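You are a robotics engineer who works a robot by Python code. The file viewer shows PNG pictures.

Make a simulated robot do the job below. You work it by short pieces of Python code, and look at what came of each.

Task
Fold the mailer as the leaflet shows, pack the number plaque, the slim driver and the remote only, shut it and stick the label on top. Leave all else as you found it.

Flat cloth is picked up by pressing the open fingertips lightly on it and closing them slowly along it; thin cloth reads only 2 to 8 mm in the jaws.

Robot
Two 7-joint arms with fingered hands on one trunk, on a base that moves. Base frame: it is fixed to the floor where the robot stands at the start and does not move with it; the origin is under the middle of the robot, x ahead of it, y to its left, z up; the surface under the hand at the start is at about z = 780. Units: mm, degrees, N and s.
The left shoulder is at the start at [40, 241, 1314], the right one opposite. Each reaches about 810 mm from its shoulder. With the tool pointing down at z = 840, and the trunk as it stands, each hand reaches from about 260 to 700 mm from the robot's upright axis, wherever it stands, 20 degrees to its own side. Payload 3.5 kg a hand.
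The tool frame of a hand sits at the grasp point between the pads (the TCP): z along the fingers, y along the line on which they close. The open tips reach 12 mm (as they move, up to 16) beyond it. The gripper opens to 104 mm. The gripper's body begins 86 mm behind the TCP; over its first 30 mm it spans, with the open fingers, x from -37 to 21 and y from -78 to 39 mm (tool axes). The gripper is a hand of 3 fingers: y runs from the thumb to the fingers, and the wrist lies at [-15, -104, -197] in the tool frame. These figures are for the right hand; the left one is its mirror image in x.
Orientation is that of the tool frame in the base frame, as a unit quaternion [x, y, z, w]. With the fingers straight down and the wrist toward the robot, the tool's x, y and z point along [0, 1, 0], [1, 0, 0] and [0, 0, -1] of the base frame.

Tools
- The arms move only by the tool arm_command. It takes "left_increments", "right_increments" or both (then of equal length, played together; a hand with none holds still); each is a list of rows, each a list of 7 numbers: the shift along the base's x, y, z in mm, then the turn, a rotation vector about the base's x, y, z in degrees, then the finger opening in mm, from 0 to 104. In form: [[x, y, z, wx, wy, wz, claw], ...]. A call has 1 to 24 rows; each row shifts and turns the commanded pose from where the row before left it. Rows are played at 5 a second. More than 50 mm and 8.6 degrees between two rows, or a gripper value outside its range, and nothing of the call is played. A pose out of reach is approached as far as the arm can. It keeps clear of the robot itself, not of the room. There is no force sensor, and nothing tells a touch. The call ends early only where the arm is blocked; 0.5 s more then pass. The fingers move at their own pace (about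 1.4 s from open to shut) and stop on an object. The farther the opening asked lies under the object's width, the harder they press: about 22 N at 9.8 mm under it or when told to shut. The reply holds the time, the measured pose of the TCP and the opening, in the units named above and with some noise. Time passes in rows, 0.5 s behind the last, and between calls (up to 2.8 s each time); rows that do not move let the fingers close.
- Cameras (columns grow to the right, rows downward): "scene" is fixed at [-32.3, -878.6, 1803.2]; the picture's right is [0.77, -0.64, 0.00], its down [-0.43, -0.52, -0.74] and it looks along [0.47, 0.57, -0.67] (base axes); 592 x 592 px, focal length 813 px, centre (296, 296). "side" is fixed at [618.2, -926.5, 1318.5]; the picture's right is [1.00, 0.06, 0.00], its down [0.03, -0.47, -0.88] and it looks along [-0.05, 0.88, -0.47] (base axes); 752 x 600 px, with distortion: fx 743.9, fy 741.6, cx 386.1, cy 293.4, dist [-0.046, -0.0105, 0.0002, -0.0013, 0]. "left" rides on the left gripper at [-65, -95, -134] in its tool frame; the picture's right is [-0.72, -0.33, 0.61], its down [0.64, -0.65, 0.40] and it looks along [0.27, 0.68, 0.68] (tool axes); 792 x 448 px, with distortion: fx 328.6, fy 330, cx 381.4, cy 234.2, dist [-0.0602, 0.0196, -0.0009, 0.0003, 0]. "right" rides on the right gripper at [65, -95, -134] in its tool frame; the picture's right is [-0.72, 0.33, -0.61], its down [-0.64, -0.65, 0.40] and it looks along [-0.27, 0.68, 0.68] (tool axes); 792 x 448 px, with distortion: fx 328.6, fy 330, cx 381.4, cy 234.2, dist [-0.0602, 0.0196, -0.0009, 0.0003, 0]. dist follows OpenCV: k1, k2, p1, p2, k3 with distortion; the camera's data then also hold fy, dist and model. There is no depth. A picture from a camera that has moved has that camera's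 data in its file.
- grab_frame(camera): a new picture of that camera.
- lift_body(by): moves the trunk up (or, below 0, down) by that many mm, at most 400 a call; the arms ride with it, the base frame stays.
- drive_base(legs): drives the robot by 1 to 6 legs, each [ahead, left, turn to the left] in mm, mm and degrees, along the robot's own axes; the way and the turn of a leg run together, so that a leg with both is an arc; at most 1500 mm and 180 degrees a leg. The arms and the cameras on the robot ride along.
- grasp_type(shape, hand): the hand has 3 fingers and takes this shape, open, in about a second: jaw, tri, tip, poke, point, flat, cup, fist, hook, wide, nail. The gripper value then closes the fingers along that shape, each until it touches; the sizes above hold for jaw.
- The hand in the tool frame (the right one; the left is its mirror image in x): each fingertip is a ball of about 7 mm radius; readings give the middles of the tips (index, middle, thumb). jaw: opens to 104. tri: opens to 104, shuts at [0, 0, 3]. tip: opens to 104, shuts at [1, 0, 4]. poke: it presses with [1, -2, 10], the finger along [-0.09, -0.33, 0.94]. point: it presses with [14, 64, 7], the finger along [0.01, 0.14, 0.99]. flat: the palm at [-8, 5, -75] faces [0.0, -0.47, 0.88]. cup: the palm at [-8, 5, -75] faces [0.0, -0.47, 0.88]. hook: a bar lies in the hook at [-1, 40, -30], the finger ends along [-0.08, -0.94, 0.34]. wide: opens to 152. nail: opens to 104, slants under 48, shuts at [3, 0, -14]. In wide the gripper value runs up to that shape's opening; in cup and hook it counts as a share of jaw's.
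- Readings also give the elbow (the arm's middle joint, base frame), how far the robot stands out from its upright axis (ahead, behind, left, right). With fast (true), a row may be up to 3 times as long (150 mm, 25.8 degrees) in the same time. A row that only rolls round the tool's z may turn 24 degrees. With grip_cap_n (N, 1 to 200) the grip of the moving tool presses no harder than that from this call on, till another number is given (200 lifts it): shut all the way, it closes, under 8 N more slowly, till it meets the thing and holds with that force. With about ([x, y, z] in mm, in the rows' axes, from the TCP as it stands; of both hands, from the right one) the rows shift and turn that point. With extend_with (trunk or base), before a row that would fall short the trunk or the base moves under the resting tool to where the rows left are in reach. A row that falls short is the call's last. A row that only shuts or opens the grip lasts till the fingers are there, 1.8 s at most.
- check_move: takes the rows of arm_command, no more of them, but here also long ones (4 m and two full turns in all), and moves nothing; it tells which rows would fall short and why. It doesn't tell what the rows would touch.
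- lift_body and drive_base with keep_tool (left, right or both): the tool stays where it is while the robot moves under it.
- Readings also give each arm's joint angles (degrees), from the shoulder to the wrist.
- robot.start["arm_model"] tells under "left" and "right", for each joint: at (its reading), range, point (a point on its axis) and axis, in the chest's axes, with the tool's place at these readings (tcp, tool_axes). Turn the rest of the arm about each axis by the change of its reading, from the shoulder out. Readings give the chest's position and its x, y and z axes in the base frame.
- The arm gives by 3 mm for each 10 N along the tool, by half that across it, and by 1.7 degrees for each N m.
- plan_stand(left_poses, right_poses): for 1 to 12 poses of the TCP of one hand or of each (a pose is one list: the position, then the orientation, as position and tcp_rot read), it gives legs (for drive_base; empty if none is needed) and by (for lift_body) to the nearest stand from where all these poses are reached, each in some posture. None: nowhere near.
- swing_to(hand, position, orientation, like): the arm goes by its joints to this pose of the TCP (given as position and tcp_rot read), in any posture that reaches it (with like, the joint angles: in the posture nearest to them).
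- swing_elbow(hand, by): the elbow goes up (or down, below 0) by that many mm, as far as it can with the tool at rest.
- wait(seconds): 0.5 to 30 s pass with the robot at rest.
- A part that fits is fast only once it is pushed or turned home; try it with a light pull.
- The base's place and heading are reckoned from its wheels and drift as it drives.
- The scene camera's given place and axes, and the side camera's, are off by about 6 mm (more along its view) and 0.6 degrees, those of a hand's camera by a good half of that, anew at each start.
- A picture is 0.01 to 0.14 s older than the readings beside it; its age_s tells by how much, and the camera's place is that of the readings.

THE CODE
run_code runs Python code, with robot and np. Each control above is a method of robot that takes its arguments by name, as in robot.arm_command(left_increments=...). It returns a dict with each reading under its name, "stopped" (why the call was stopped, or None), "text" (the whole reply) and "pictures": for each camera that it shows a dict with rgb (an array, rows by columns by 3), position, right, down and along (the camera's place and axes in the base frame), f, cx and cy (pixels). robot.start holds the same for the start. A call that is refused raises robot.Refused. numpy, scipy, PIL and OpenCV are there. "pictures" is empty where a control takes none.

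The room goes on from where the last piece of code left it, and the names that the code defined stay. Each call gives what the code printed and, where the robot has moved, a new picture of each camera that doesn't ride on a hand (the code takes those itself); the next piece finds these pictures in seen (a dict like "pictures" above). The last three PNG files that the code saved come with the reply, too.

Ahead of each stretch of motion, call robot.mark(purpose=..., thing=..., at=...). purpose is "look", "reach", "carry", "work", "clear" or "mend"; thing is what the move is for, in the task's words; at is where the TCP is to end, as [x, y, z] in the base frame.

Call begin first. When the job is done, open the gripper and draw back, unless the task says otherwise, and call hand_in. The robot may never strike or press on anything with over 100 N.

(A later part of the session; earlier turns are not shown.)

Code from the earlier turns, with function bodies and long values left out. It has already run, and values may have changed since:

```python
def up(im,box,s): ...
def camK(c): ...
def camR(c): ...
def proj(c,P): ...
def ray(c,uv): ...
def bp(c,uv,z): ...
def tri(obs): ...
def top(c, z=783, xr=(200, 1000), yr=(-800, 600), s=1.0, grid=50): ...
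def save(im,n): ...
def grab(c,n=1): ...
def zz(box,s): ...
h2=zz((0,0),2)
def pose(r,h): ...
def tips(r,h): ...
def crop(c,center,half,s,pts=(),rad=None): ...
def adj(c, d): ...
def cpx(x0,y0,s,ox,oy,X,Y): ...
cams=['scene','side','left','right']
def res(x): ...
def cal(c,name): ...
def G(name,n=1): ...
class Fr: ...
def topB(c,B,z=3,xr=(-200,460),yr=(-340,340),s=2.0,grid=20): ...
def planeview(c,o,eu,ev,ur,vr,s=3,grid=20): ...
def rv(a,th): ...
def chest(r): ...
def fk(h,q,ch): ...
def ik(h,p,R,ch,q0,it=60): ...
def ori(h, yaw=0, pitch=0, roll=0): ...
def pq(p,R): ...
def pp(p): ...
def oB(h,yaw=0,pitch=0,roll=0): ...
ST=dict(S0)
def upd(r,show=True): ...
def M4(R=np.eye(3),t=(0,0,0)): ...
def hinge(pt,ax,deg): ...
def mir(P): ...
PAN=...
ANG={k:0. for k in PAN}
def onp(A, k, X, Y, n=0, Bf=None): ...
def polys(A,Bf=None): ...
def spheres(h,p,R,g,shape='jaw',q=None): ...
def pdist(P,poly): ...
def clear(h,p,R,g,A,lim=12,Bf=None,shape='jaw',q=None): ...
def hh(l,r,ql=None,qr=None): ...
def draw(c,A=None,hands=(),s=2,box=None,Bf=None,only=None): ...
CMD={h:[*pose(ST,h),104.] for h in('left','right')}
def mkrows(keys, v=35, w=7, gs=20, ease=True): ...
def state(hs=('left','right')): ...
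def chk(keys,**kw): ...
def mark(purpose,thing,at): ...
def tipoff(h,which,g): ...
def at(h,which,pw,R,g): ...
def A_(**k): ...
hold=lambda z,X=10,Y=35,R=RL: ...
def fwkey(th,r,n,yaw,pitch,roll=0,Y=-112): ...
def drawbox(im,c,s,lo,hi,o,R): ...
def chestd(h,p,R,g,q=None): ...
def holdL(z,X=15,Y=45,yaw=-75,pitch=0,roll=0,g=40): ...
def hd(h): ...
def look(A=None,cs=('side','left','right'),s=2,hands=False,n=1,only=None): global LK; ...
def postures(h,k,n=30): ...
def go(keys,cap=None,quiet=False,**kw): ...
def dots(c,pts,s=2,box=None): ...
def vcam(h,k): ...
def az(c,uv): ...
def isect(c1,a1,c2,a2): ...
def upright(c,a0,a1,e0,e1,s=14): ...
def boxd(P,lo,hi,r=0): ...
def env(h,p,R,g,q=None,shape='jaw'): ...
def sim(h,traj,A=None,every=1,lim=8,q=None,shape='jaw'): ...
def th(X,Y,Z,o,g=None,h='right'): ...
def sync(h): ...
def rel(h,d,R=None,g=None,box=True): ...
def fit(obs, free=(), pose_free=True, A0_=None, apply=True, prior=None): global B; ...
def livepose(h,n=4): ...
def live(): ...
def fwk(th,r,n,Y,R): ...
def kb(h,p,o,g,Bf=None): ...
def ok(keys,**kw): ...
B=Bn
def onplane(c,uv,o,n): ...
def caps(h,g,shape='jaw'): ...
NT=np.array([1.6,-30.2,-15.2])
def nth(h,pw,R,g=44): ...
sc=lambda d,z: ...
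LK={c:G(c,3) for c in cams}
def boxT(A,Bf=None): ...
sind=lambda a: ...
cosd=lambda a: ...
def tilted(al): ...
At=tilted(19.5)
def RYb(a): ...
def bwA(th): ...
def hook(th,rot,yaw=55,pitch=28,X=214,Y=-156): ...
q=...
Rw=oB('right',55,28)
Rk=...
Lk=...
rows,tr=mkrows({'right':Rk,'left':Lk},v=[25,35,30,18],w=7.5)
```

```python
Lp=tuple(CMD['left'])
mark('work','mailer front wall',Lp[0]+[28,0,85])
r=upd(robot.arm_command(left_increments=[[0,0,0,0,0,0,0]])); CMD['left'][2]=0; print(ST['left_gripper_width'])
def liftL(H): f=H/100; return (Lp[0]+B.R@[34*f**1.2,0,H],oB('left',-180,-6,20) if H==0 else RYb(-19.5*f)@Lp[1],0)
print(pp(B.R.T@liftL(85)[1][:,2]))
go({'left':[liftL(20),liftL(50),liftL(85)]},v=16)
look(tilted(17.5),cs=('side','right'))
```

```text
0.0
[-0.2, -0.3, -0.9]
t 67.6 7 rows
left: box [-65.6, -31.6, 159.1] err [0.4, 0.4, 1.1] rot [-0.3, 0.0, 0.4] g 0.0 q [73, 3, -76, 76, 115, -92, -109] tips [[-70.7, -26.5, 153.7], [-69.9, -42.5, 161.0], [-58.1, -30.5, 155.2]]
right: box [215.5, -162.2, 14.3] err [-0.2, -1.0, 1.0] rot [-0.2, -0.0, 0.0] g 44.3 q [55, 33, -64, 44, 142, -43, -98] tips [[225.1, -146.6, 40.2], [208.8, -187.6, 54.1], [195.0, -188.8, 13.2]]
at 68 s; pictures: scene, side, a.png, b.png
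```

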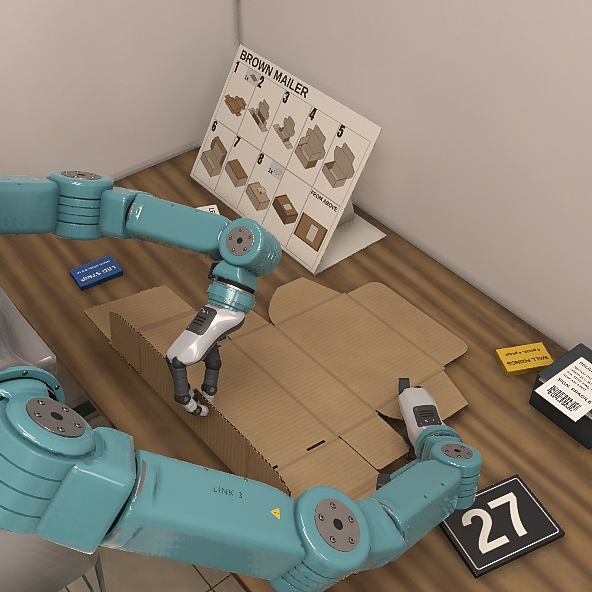

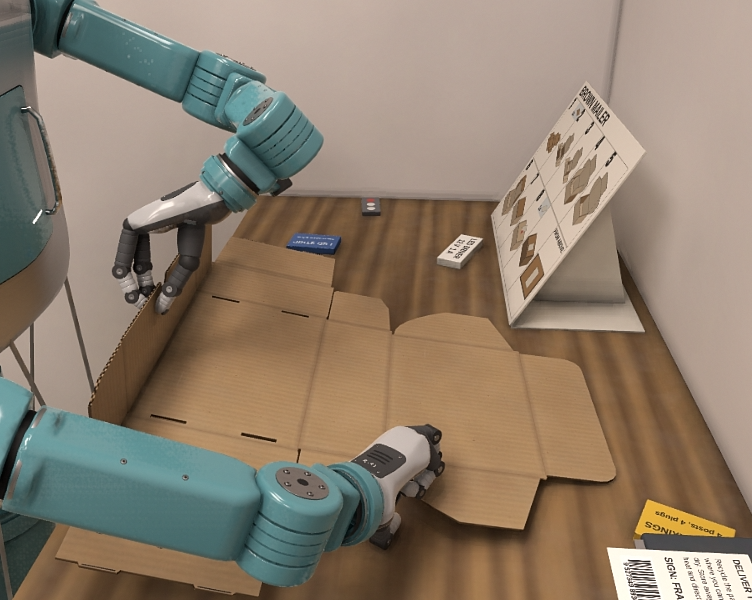

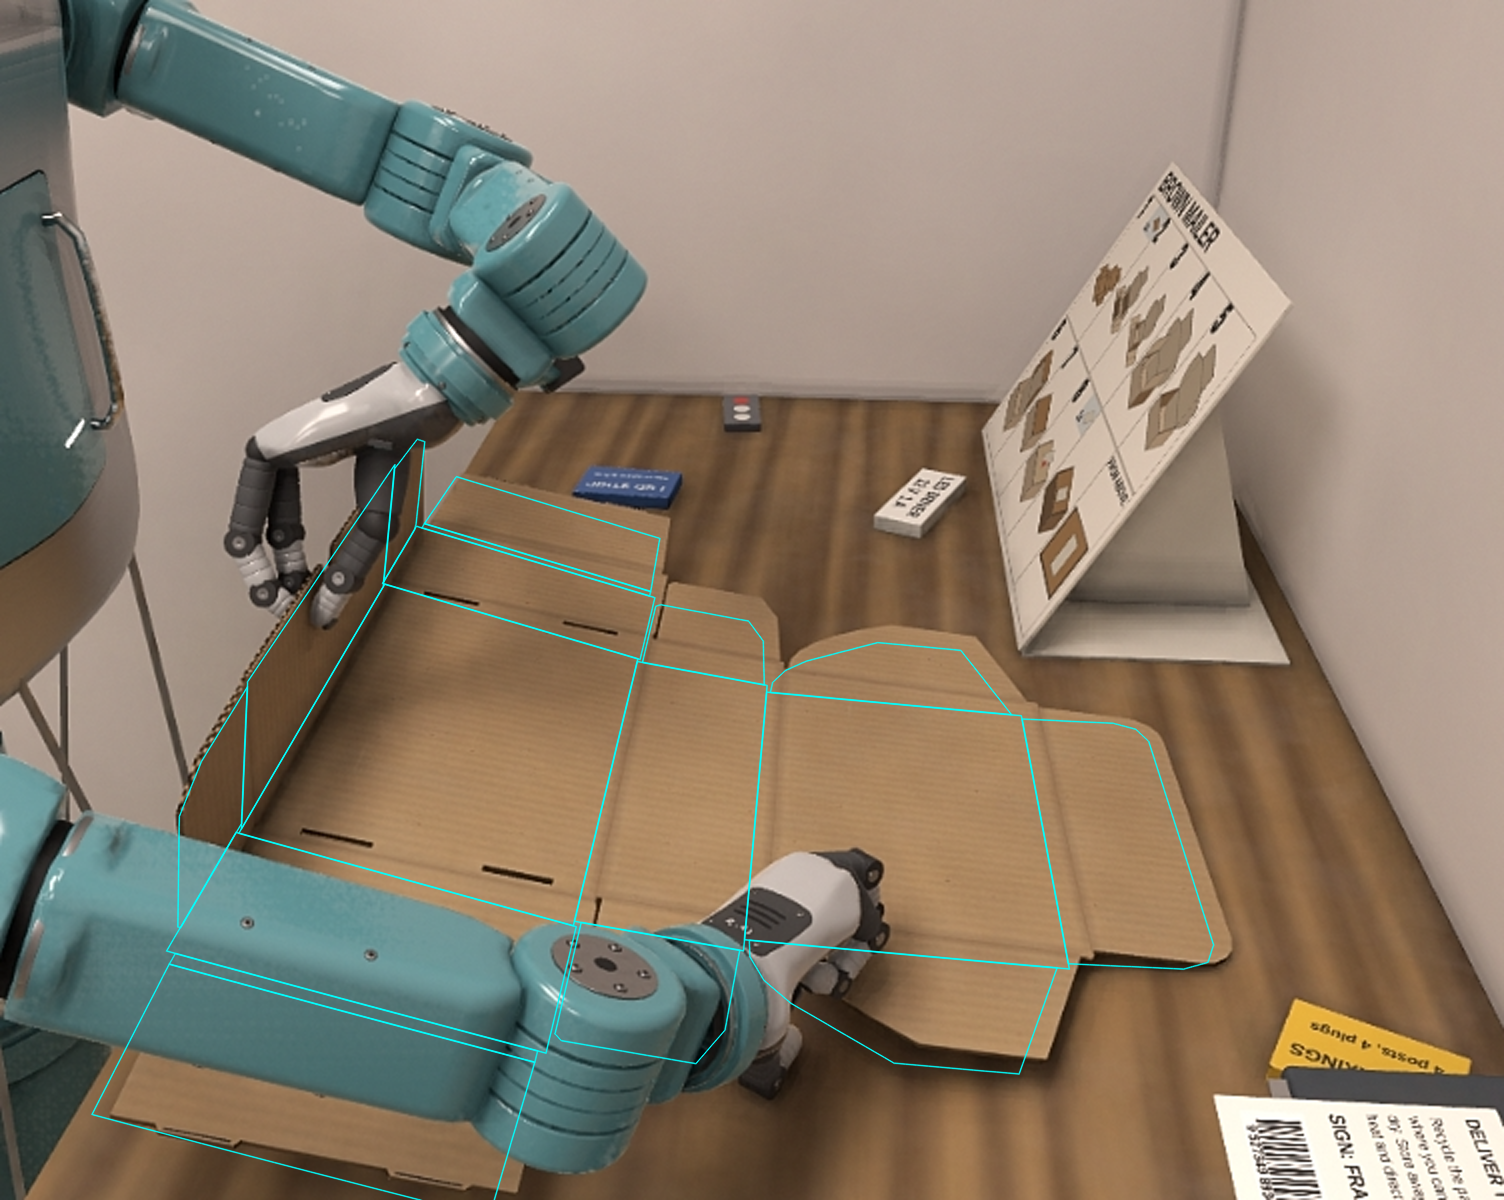

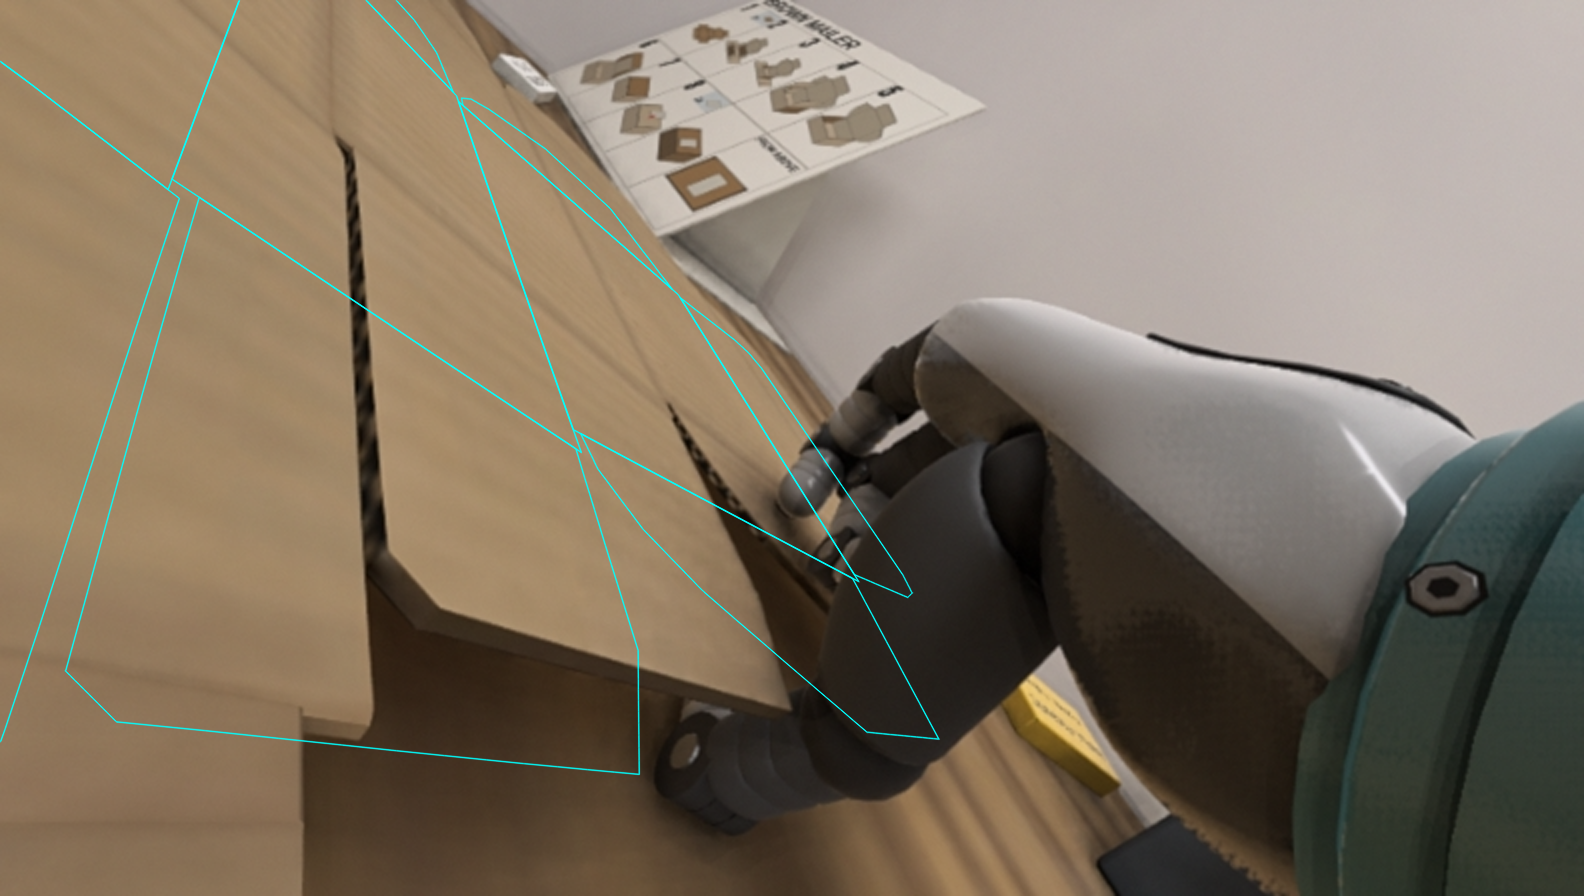

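```python
Bsave=Fr(*B.o[:2],B.yaw)
Bt,At=fit([('side','base',-63.6,-127.4,1.5,h2(302,831)),('side','base',-28.4,-127.4,1.5,h2(372,845)),('side','base',28.4,-127.4,1.5,h2(483,868)),('side','base',63.6,-127.4,1.5,h2(552,882)),
('side','base',-63.6,127.4,1.5,h2(425,594)),('side','base',63.6,127.4,1.5,h2(617,633)),
('side','dr',309.5,-202,1.5,h2(1046,1058)),('side','dr',250,-202,1.5,h2(920,1042)),('side','dl',309.5,202,1.5,h2(975,637)),('side','dl',250,202,1.5,h2(891,625)),('side','il',81,314.5,1.5,h2(670,517)),
('right','ebr',157,-212.5,1.5,h2(790,710)),('right','ebr',169,-188,1.5,h2(762,598)),('right','ebr',93.5,-212.5,1.5,h2(441,606)),('right','lid',175.5,-122.5,1.5,h2(668,402)),('right','sr',88,-222,1.5,h2(373,722)),('right','base',88,-131,1.5,h2(340,138)),
('scene','dl',309.5,202,1.5,(303,277)),('scene','il',81,314.5,1.5,(164,285)),('scene','il',-81,314.5,1.5,(83.5,311))],['base','dz','bw','lid','rx'],A0_=tilted(12),apply=False)
At['tuck']=0
print(clear('right',*CMD['right'],At,shape='nail',Bf=Bt,lim=15))
print([pp(B.l(onp(At,'dr',x,y,-1.5,Bf=Bt))) for x,y in[(186,-152),(204,-170),(250,-202)]],pp(B.l(onp(At,'ebr',169,-188,0,Bf=Bt))),pp(B.l(onp(At,'tuck',425,0,0,Bf=Bt))))
save(draw(LK['right'],At,Bf=Bt),'a.png')
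```

```text
pose [407.0, -218.8, 1.4] {'base': 12.2, 'dz': 49.5, 'bw': 2.4, 'lid': 1.3, 'rx': -0.1} res [0.8, 0.9, 0.4, 0.5, 0.6, 0.3, 0.2, 1.0, 0.4, 0.3, 0.5, 1.4, 1.0, 4.8, 2.3, 2.2, 1.3, 1.3, 1.2, 0.7]
{'lid:index': 14.7, 'ebr:thumb': -8.8, 'pr:cam': 13.5, 'ir:cam': 10.7, 'dr:index': -1.1, 'dr:middle': 2.1, 'table:thumb': 3.7}
[[196.6, -153.8, 34.3], [214.6, -171.7, 32.4], [260.5, -203.4, 26.8]] [180.1, -189.9, 37.4] [432.1, -0.4, -0.9]
at 68 s; pictures: a.png
```

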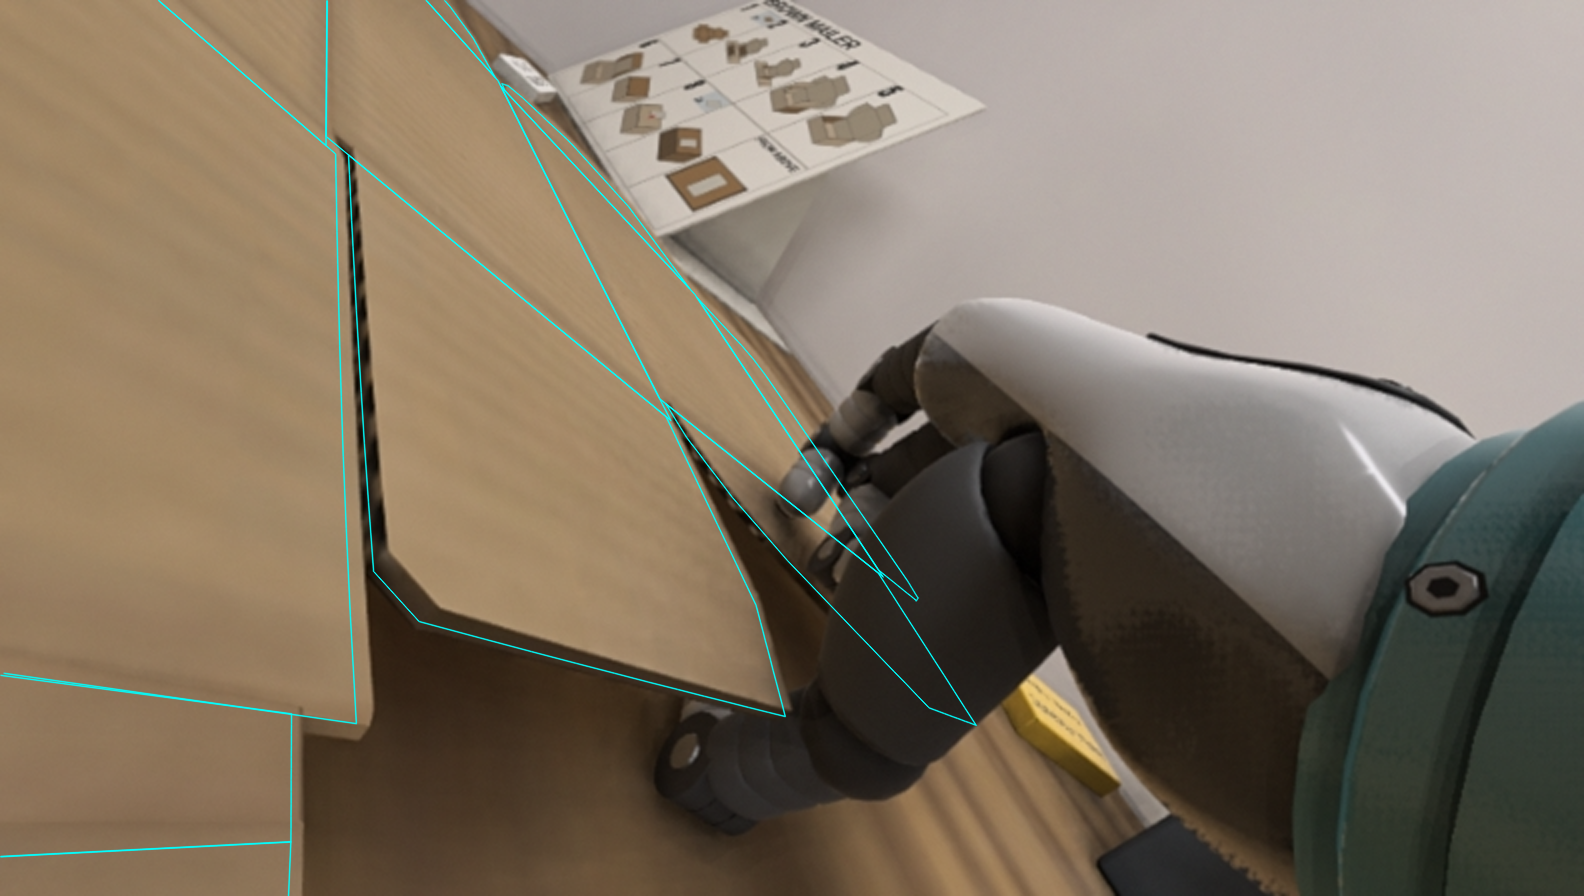

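```python
print(state())
```

```text
left: box [-65.6, -31.6, 159.1] err [0.4, 0.4, 1.1] rot [-0.3, 0.0, 0.4] g 0.0 q [73, 3, -76, 76, 115, -92, -109] tips [[-70.7, -26.5, 153.7], [-69.9, -42.5, 161.0], [-58.1, -30.5, 155.2]]
right: box [215.5, -162.2, 14.3] err [-0.2, -1.0, 1.0] rot [-0.2, -0.0, 0.0] g 44.3 q [55, 33, -64, 44, 142, -43, -98] tips [[225.1, -146.6, 40.2], [208.8, -187.6, 54.1], [195.0, -188.8, 13.2]]
None
at 68 s; pictures: none, as the robot has not moved
```

```python
print(Bt.__dict__, B.__dict__); print(At); print(ANG)
LK={c:G(c,1) for c in cams}
print(cams)
print(PAN)
for c,f in zip(('side','scene','right'),'abc'): save(draw(LK[c],At,[],2,Bf=Bt),f+'.png')
```

```text
{'o': array([ 406.97871793, -218.75918254,  780.        ]), 'yaw': np.float64(1.3663972964769984), 'R': array([[ 0.99971565, -0.02384587,  0.        ],
       [ 0.02384587,  0.99971565,  0.        ],
       [ 0.        ,  0.        ,  1.        ]])} {'o': array([ 395.81811315, -216.13187581,  780.        ]), 'yaw': np.float64(1.0364639413012662), 'R': array([[ 0.99983639, -0.01808872,  0.        ],
       [ 0.01808872,  0.99983639,  0.        ],
       [ 0.        ,  0.        ,  1.        ]])}
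{'base': np.float64(12.16060605262951), 'fw': 84, 'bw': np.float64(2.3520718675325143), 'lid': np.float64(1.329726919660979), 'tuck': 0, 'efl': 0, 'ebl': 0.0, 'sl': 0.0, 'pl': 0.0, 'il': 0.0, 'dl': 0.0, 'efr': 0, 'ebr': 0.0, 'sr': 0.0, 'pr': 0.0, 'ir': 0.0, 'dr': np.float64(2.154923799534915), 'dz': np.float64(49.52466371768753), 'rx': np.float64(-0.1260098003678406)}
{'base': 0.0, 'fw': 84, 'bw': 0.0, 'lid': 0.0, 'tuck': 0.0, 'efl': 0, 'ebl': 0.0, 'sl': 0.0, 'pl': 0.0, 'il': 0.0, 'dl': 0.0, 'efr': 0, 'ebr': 0.0, 'sr': 0.0, 'pr': 0.0, 'ir': 0.0, 'dr': np.float64(2.154923799534915), 'dz': 0, 'rx': 0}
['scene', 'side', 'left', 'right']
{'base': (None, None, None, [(-86.5, -134), (86.5, -134), (86.5, 134), (-86.5, 134)]), 'fw': ('base', (-86.5, 0), (0, 1, 0), [(-86.5, -130.5), (-86.5, 130.5), (-175.5, 130.5), (-175.5, -130.5)]), 'bw': ('base', (86.5, 0), (0, -1, 0), [(86.5, -130.5), (86.5, 130.5), (174.5, 130.5), (174.5, -130.5)]), 'lid': ('bw', (174.5, 0), (0, -1, 0), [(174.5, -122), (174.5, 122), (344.5, 122), (344.5, -122)]), 'tuck': ('lid', (344.5, 0), (0, -1, 0), [(344.5, -118), (344.5, 118), (405, 118), (419, 112), (425, 98), (425, -98), (419, -112), (405, -118)]), 'efl': ('fw', (0, 130.5), (1, 0, 0), [(-90, 130.5), (-90, 209), (-93.5, 212.5), (-157, 212.5), (-169, 188), (-172.5, 130.5)]), 'ebl': ('bw', (0, 130.5), (1, 0, 0), [(90, 130.5), (90, 209), (93.5, 212.5), (157, 212.5), (169, 188), (172.5, 130.5)]), 'sl': ('base', (0, 134), (1, 0, 0), [(-88, 134), (88, 134), (88, 221.5), (-88, 221.5)]), 'pl': ('sl', (0, 221.5), (1, 0, 0), [(-84, 221.5), (84, 221.5), (84, 228.5), (-84, 228.5)]), 'il': ('pl', (0, 228.5), (1, 0, 0), [(-84, 228.5), (84, 228.5), (81, 314.5), (-81, 314.5)]), 'dl': ('lid', (0, 122), (1, 0, 0), [(177, 122), (178, 135), (186, 152), (200, 167), (250, 202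), (309.5, 202), (338, 122)]), 'efr': ('fw', (0, -130.5), (-1, 0, 0), [(-90, -130.5), (-90, -209), (-93.5, -212.5), (-157, -212.5), (-169, -188), (-172.5, -130.5)]), 'ebr': ('bw', (0, -130.5), (-1, 0, 0), [(90, -130.5), (90, -209), (93.5, -212.5), (157, -212.5), (169, -188), (172.5, -130.5)]), 'sr': ('base', (0, -134), (-1, 0, 0), [(-88, -134), (88, -134), (88, -221.5), (-88, -221.5)]), 'pr': ('sr', (0, -221.5), (-1, 0, 0), [(-84, -221.5), (84, -221.5), (84, -228.5), (-84, -228.5)]), 'ir': ('pr', (0, -228.5), (-1, 0, 0), [(-84, -228.5), (84, -228.5), (81, -314.5), (-81, -314.5)]), 'dr': ('lid', (0, -122), (-1, 0, 0), [(177, -122), (178, -135), (186, -152), (200, -167), (250, -202), (309.5, -202), (338, -122)])}
at 68 s; pictures: a.png, b.png, c.png
```

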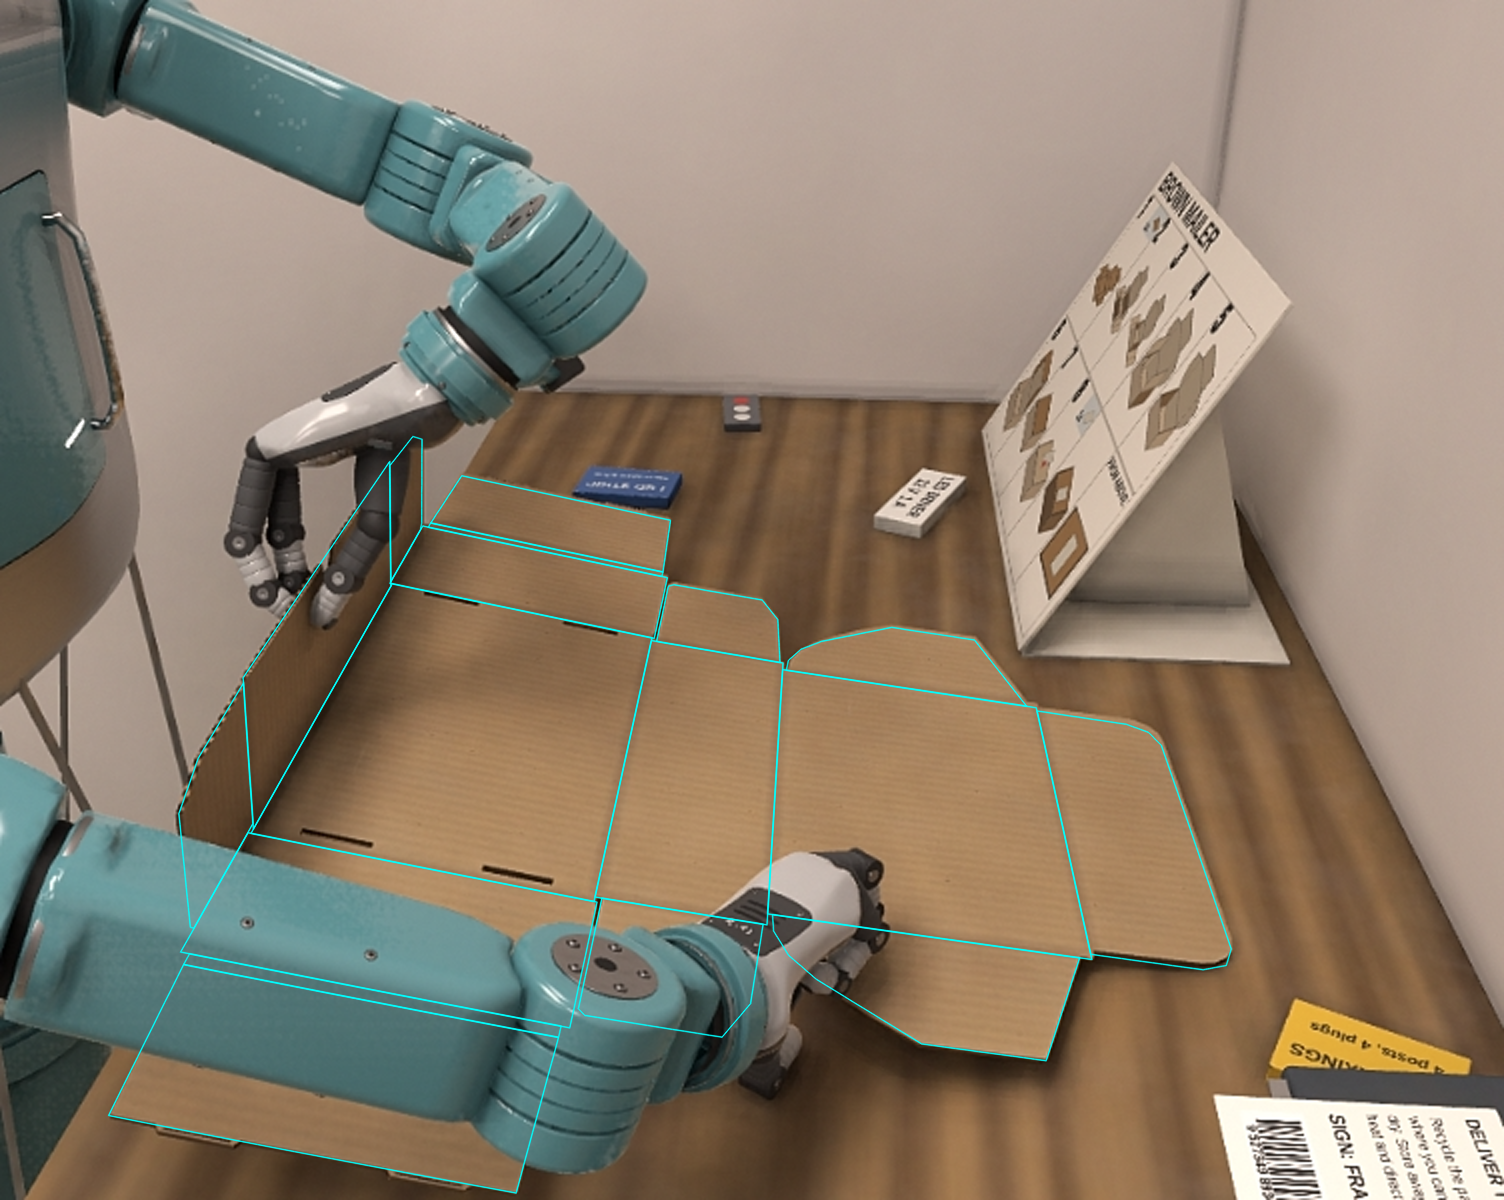

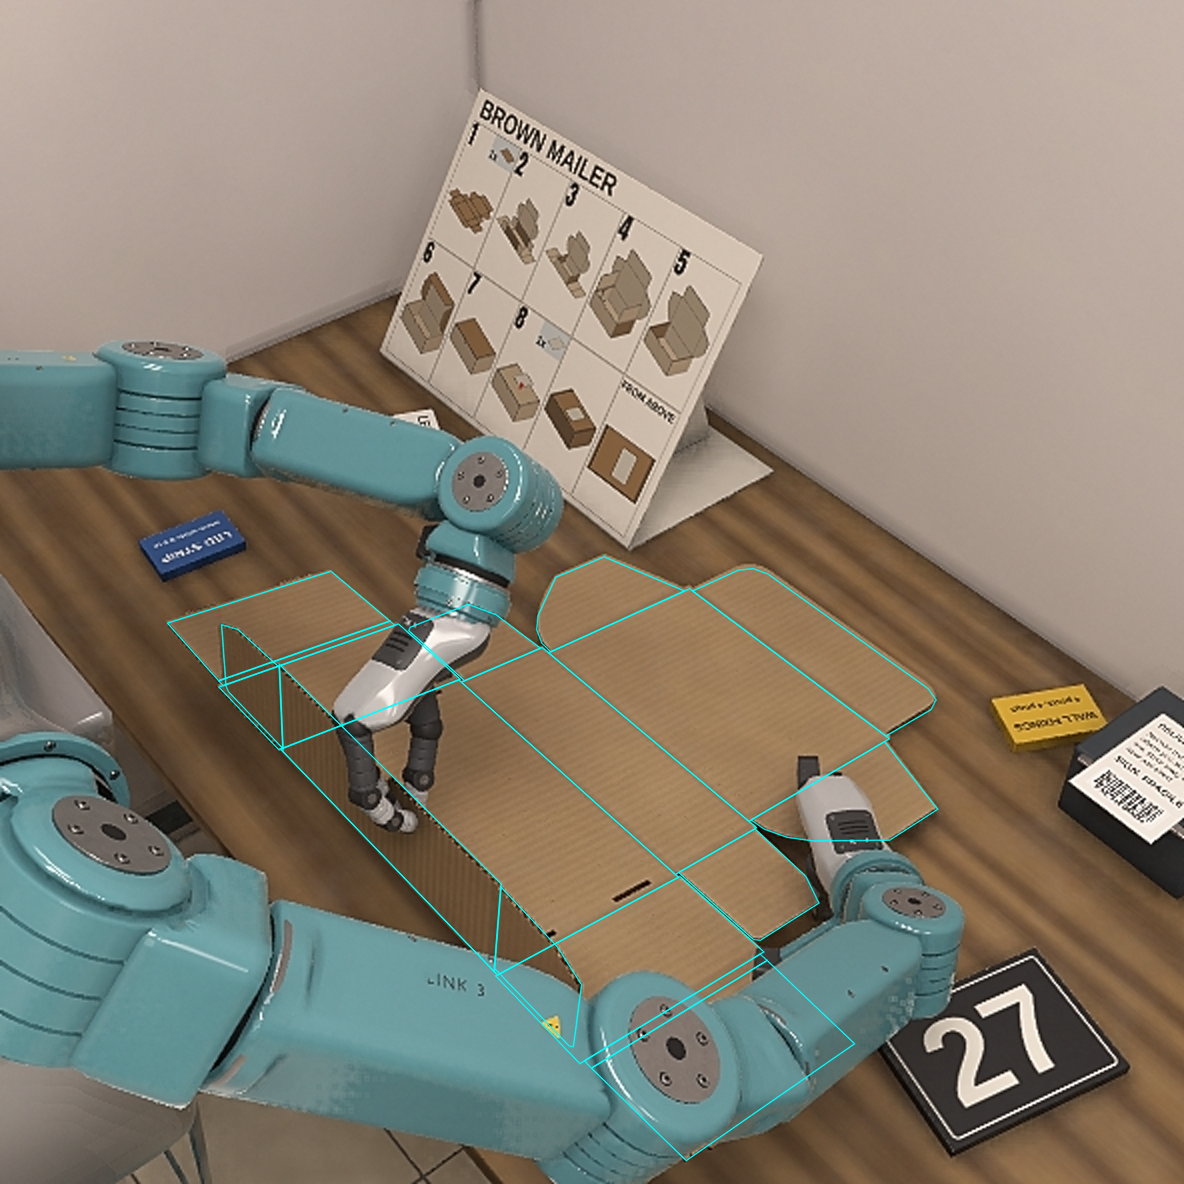

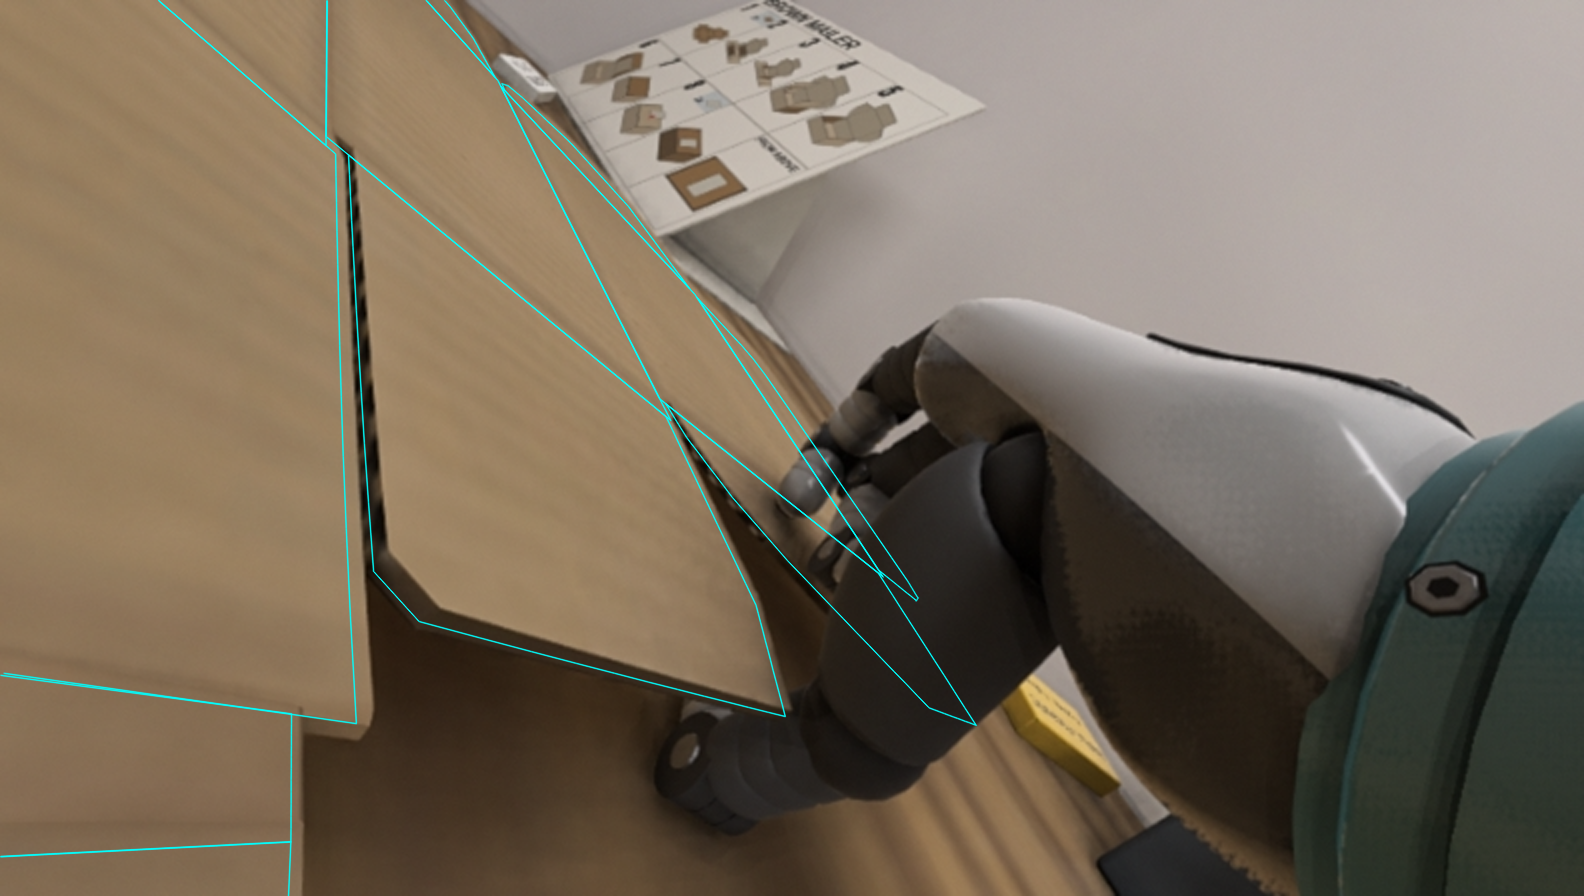

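```python
print(NT)
def Ah(H):
    f=H/85; A=dict(At); 
    for k in ('base','dz','rx'): A[k]=At[k]*f
    A['bw']=At['bw']*f; A['lid']=At['lid']*f
    return A
def Bh(H):
    f=H/85; sh=3+8*f
    return Fr(*(B.w([sh,-2.8*f,0])[:2]),B.yaw+0.33*f)
for H in (60,55,50):
    A=Ah(H); Bf=Bh(H)
    print(H,[pp(B.l(onp(A,'dr',x,y,0,Bf))) for x,y in ((186,-152),(200,-167),(211,-160))])
    for tgt in ((195,-189,13),(205,-176,11),(217,-162,10),(217,-162,9)):
        k=nth('right',B.w(tgt),oB('right',55,28,0))
        print('  ',tgt,clear('right',*k,A,lim=6,Bf=Bf,shape='nail'))
```

```text
[  1.6 -30.2 -15.2]
60 [[194.7, -153.2, 26.0], [208.8, -168.1, 25.1], [219.6, -161.1, 23.7]]
   (195, -189, 13) {'ebr:thumb': -0.9, 'table:thumb': 4.2}
   (205, -176, 11) {'ebr:thumb': 2.3, 'table:thumb': 2.2}
   (217, -162, 10) {'dr:thumb': 4.2, 'table:thumb': 1.2}
   (217, -162, 9) {'ebr:thumb': 5.9, 'dr:thumb': 5.2, 'table:thumb': 0.2}
55 [[194.3, -153.1, 24.1], [208.3, -168.0, 23.3], [219.2, -161.0, 22.0]]
   (195, -189, 13) {'ebr:thumb': -0.2, 'table:thumb': 4.2}
   (205, -176, 11) {'ebr:thumb': 3.0, 'dr:thumb': 4.9, 'table:thumb': 2.2}
   (217, -162, 10) {'dr:thumb': 2.4, 'table:thumb': 1.2}
   (217, -162, 9) {'dr:thumb': 3.4, 'table:thumb': 0.2}
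50 [[193.9, -153.0, 22.1], [207.9, -167.9, 21.5], [218.8, -160.9, 20.2]]
   (195, -189, 13) {'ebr:thumb': 0.5, 'table:thumb': 4.2}
   (205, -176, 11) {'ebr:thumb': 3.7, 'dr:thumb': 3.3, 'table:thumb': 2.2}
   (217, -162, 10) {'dr:thumb': 0.7, 'table:thumb': 1.2}
   (217, -162, 9) {'dr:thumb': 1.6, 'table:thumb': 0.2}
at 68 s; pictures: none, as the robot has not moved
```

```python
R55=oB('right',55,28,0)
kr=[nth('right',B.w(p),R55) for p in ((199,-184,11.5),(207,-174,10),(218,-161,9.7))]
kl=[liftL(64),liftL(56),liftL(55)]
mark('reach','mailer lid (under the dust flap)',kr[-1][0])
if ok({'left':kl,'right':kr},v=12): go({'left':kl,'right':kr},v=12)
LK={c:G(c,1) for c in cams}
for c,f in zip(('side','scene','right'),'abc'): save(draw(LK[c],Ah(55),[],2,Bf=Bh(55)),f+'.png')
```

```text
t 69.2 6 rows
left: box [-78.5, -31.3, 129.9] err [-1.1, 0.7, 1.9] rot [-0.4, 0.1, 0.3] g 0.0 q [71, 5, -80, 83, 109, -85, -108] tips [[-83.1, -26.2, 124.0], [-82.8, -43.0, 131.5], [-70.7, -30.2, 126.8]]
right: box [239.7, -137.6, 12.1] err [1.1, -3.4, 1.6] rot [-0.6, 0.4, 0.1] g 44.0 q [59, 24, -63, 32, 141, -46, -100] tips [[249.5, -121.8, 37.8], [233.3, -162.7, 52.1], [219.3, -164.3, 11.3]]
at 69 s; pictures: scene, side, a.png, b.png, c.png
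```

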